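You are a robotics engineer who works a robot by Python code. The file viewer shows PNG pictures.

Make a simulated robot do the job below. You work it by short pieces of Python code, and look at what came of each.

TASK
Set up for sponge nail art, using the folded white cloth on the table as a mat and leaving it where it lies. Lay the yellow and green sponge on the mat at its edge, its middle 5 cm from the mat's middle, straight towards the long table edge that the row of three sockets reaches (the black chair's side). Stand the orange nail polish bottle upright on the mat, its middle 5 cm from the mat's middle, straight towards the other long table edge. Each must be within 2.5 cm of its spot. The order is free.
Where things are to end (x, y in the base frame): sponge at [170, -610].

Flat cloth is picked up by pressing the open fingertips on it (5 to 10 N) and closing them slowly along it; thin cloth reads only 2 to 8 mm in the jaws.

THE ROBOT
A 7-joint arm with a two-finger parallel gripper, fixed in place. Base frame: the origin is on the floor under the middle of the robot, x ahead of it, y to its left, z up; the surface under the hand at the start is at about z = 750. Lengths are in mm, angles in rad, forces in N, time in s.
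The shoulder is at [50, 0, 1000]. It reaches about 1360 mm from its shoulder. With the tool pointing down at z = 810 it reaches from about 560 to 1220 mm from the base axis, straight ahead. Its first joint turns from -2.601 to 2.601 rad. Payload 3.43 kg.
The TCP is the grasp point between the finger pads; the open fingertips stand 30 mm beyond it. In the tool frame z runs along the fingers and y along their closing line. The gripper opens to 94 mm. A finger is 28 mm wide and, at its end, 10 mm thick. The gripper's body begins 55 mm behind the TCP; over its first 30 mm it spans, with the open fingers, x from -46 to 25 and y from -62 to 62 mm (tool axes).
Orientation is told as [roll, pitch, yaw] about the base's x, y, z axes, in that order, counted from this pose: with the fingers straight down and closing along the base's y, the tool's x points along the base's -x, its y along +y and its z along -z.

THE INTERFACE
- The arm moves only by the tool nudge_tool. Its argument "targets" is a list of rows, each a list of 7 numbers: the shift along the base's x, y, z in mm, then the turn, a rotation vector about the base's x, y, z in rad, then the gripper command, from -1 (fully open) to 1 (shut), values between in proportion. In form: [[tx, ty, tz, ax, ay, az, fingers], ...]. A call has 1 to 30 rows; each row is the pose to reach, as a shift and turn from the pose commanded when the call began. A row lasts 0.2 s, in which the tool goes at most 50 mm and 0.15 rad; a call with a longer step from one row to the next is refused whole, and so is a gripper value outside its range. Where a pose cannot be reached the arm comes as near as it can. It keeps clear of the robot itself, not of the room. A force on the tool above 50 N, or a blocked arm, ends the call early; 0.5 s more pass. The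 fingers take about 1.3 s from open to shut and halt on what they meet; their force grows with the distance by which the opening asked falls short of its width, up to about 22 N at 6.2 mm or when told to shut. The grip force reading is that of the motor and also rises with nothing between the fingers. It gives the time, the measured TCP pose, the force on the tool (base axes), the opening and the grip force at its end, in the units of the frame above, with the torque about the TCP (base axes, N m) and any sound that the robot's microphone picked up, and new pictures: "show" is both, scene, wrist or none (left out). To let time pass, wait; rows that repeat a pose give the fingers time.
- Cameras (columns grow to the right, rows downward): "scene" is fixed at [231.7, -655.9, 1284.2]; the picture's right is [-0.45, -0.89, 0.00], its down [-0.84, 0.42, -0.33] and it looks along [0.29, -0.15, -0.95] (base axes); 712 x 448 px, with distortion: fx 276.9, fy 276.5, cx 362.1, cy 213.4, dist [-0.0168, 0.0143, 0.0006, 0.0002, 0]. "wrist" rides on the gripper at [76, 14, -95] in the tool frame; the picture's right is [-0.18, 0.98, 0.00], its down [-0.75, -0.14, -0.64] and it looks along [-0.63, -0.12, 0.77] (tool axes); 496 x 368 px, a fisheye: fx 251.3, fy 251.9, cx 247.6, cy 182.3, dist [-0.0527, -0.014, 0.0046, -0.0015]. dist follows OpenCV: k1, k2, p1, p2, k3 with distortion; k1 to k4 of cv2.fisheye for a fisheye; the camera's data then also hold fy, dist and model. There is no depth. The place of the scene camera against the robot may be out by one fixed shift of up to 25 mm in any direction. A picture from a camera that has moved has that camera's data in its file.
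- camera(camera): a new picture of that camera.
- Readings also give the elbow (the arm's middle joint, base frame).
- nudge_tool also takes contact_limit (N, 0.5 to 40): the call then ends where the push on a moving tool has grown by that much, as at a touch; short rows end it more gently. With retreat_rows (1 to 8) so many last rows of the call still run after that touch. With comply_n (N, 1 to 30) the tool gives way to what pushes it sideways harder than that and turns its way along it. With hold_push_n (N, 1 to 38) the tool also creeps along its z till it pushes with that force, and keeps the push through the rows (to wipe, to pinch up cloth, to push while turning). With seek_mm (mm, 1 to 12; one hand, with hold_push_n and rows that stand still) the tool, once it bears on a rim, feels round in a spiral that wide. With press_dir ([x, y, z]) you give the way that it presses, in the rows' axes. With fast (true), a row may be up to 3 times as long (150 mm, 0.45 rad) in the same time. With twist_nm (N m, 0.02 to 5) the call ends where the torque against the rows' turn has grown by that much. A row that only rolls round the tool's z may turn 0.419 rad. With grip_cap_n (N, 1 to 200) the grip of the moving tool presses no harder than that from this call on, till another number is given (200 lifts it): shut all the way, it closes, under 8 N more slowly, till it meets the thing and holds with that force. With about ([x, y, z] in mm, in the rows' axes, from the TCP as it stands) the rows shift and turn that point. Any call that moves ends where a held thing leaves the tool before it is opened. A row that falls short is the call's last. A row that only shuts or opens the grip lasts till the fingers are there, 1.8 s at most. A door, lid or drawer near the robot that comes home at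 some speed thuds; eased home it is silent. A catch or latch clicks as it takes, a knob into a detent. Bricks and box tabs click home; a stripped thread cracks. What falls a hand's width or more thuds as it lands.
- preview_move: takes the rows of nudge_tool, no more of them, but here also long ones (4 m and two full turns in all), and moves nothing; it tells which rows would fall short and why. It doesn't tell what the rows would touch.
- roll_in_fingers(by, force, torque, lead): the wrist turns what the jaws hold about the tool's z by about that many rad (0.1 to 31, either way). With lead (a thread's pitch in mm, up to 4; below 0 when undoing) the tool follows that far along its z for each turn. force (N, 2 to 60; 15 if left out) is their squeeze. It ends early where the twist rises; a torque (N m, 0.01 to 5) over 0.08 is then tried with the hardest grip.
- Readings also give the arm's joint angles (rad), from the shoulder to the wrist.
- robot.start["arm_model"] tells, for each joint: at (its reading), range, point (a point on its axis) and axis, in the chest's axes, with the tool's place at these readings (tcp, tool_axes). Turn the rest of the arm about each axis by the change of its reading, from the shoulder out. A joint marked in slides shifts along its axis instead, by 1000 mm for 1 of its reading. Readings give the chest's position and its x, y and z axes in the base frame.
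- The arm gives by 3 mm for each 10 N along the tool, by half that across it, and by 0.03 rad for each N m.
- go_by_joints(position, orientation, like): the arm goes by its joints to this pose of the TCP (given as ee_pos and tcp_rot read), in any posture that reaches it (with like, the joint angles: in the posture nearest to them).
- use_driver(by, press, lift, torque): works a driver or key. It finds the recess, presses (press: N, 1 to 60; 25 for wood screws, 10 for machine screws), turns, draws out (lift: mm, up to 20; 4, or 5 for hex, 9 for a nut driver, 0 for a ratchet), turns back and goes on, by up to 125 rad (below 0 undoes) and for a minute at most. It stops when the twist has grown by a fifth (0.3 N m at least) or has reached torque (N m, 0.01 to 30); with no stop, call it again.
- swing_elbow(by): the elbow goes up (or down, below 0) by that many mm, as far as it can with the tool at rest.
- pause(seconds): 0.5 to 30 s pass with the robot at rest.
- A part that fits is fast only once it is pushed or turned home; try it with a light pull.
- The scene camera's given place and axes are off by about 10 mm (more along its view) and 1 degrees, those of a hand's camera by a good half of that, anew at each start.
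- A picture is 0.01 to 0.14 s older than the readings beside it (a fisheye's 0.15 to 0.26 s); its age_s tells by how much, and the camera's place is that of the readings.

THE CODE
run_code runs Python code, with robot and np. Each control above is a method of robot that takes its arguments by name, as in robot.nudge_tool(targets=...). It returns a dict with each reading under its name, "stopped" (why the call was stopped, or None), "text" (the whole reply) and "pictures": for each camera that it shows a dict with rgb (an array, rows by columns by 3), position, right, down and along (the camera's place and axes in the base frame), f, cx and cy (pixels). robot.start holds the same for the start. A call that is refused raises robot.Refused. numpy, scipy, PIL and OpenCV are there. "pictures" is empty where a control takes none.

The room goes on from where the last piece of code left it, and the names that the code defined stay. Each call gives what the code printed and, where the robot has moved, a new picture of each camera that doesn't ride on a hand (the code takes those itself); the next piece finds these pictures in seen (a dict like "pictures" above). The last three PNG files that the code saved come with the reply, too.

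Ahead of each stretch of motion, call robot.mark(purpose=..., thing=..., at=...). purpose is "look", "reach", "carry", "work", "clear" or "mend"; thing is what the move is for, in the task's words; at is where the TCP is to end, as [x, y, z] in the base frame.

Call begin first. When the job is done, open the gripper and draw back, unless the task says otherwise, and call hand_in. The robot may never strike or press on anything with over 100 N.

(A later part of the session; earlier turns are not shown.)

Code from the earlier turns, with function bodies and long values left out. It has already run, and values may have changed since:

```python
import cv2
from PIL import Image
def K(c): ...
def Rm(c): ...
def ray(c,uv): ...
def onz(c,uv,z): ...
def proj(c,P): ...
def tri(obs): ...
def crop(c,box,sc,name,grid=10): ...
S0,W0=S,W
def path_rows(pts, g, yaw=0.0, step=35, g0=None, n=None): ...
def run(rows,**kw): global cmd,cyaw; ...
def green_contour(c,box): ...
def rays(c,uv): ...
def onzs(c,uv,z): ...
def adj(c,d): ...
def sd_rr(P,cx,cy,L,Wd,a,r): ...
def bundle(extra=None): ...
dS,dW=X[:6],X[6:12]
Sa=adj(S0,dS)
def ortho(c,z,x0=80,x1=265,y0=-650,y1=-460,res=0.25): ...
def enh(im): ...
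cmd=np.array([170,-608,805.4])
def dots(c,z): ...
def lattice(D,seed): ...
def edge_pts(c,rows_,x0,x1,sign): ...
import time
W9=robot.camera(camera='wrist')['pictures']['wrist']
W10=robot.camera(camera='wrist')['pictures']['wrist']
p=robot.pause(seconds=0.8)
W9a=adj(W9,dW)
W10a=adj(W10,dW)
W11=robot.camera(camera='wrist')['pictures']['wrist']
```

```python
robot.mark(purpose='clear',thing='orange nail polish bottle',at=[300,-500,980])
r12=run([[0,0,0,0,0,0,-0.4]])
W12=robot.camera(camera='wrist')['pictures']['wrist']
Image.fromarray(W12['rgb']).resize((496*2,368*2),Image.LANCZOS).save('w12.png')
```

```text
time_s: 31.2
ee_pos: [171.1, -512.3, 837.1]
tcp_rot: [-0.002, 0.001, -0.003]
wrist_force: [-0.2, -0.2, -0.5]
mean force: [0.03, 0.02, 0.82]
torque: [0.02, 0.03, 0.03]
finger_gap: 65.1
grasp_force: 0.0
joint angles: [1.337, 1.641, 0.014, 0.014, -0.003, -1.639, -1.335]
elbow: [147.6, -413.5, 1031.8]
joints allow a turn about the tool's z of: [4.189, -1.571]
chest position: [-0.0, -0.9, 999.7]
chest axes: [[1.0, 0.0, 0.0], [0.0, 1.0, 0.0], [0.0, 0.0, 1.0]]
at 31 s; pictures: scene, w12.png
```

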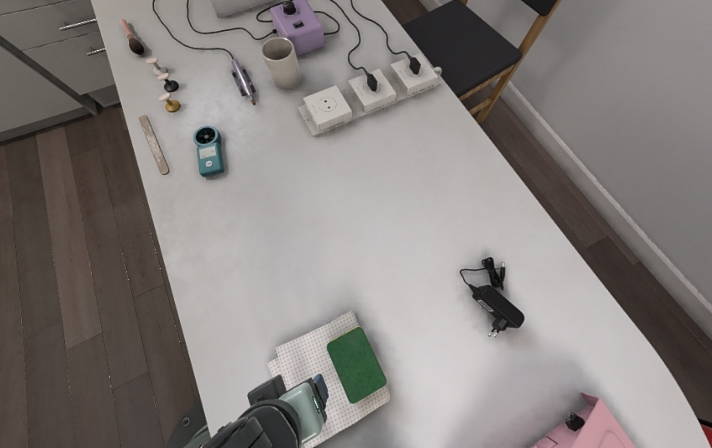

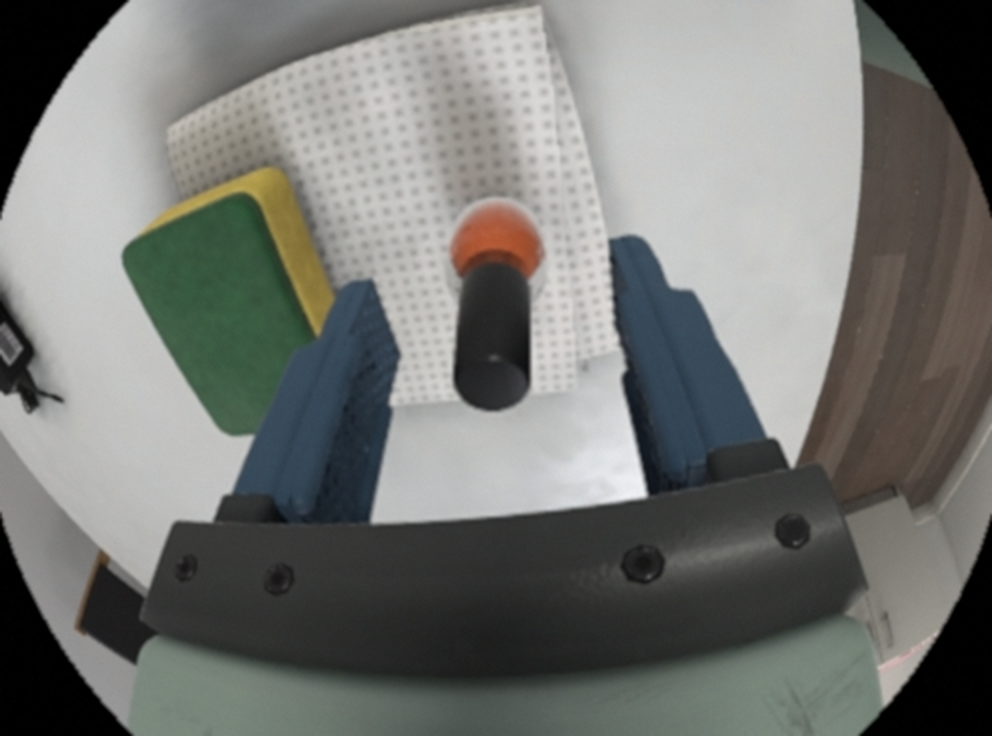

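```python
robot.mark(purpose='clear',thing='orange nail polish bottle',at=[380,-490,960])
rows=path_rows([(cmd[0],cmd[1],940),(cmd[0],cmd[1],960),(380,-490,960)],-1,g0=-0.4,step=42)
r13=run(rows)
time.sleep(1.5)
SF=robot.camera(camera='scene')['pictures']['scene']; SFa=adj(SF,dS)
crop(SF,(245,295,405,448),6,'a.png')
a=green_contour(SF,(315,318,395,410)); print('sponge',np.round(np.hstack(cv2.minAreaRect(onzs(SFa,a,800)[:,:2].astype(np.float32))),1))
print('bottle foot/top expected px',proj(SFa,[[172,-512,768],[172,-512,841]]))
Image.fromarray(np.clip(np.abs(SF['rgb'].astype(int)-S0['rgb']).sum(2)*2,0,255).astype(np.uint8)).resize((1424,896)).save('d.png')
```

```text
time_s: 33.9
ee_pos: [380.1, -488.0, 960.8]
tcp_rot: [-0.004, -0.003, -0.003]
wrist_force: [-0.7, 0.1, -0.4]
torque: [-0.01, 0.0, 0.03]
finger_gap: 92.9
grasp_force: 0.0
joint angles: [0.976, 1.836, 0.056, 0.056, 0.0, -1.833, -0.972]
elbow: [323.2, -407.9, 1130.5]
joints allow a turn about the tool's z of: [3.84, -1.92]
chest position: [-0.0, -0.9, 999.7]
chest axes: [[1.0, 0.0, 0.0], [0.0, 1.0, 0.0], [0.0, 0.0, 1.0]]
sponge [ 172.7 -610.2   94.8   65.2    0.3]
bottle foot/top expected px [[302.1 390.6]
 [292.  404.8]]
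at 34 s; pictures: scene, a.png, d.png
```

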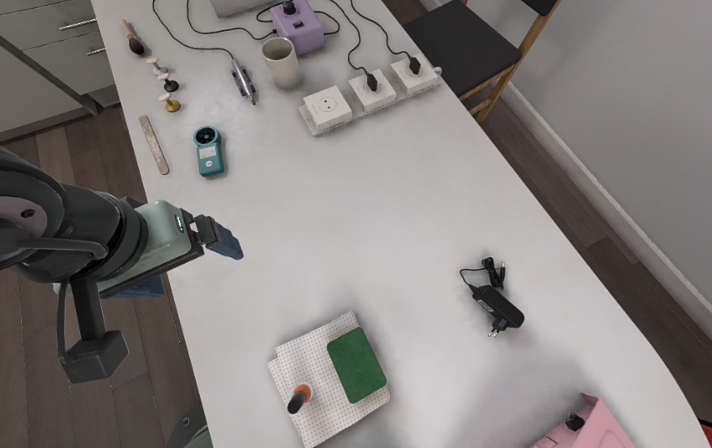

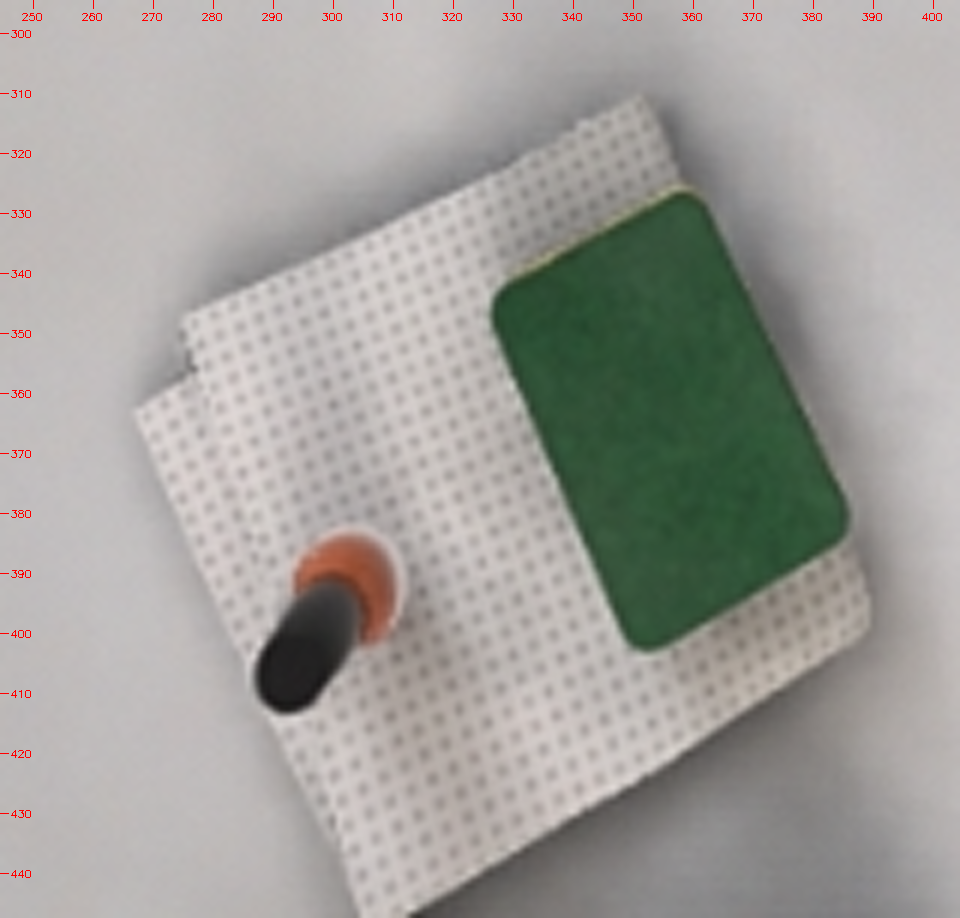

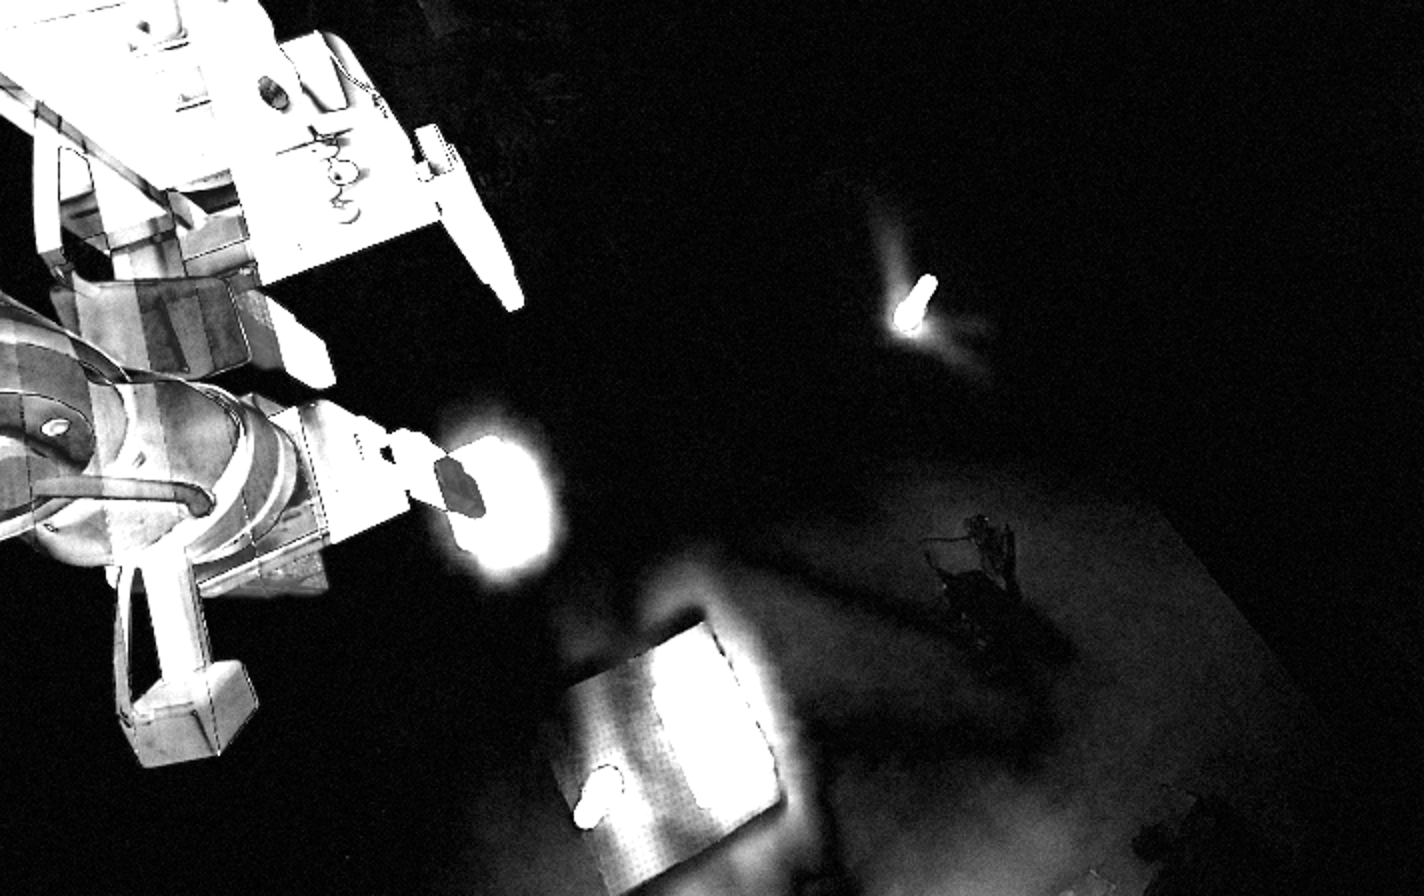

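Request:
hand_in()

```text
Handed in.
```

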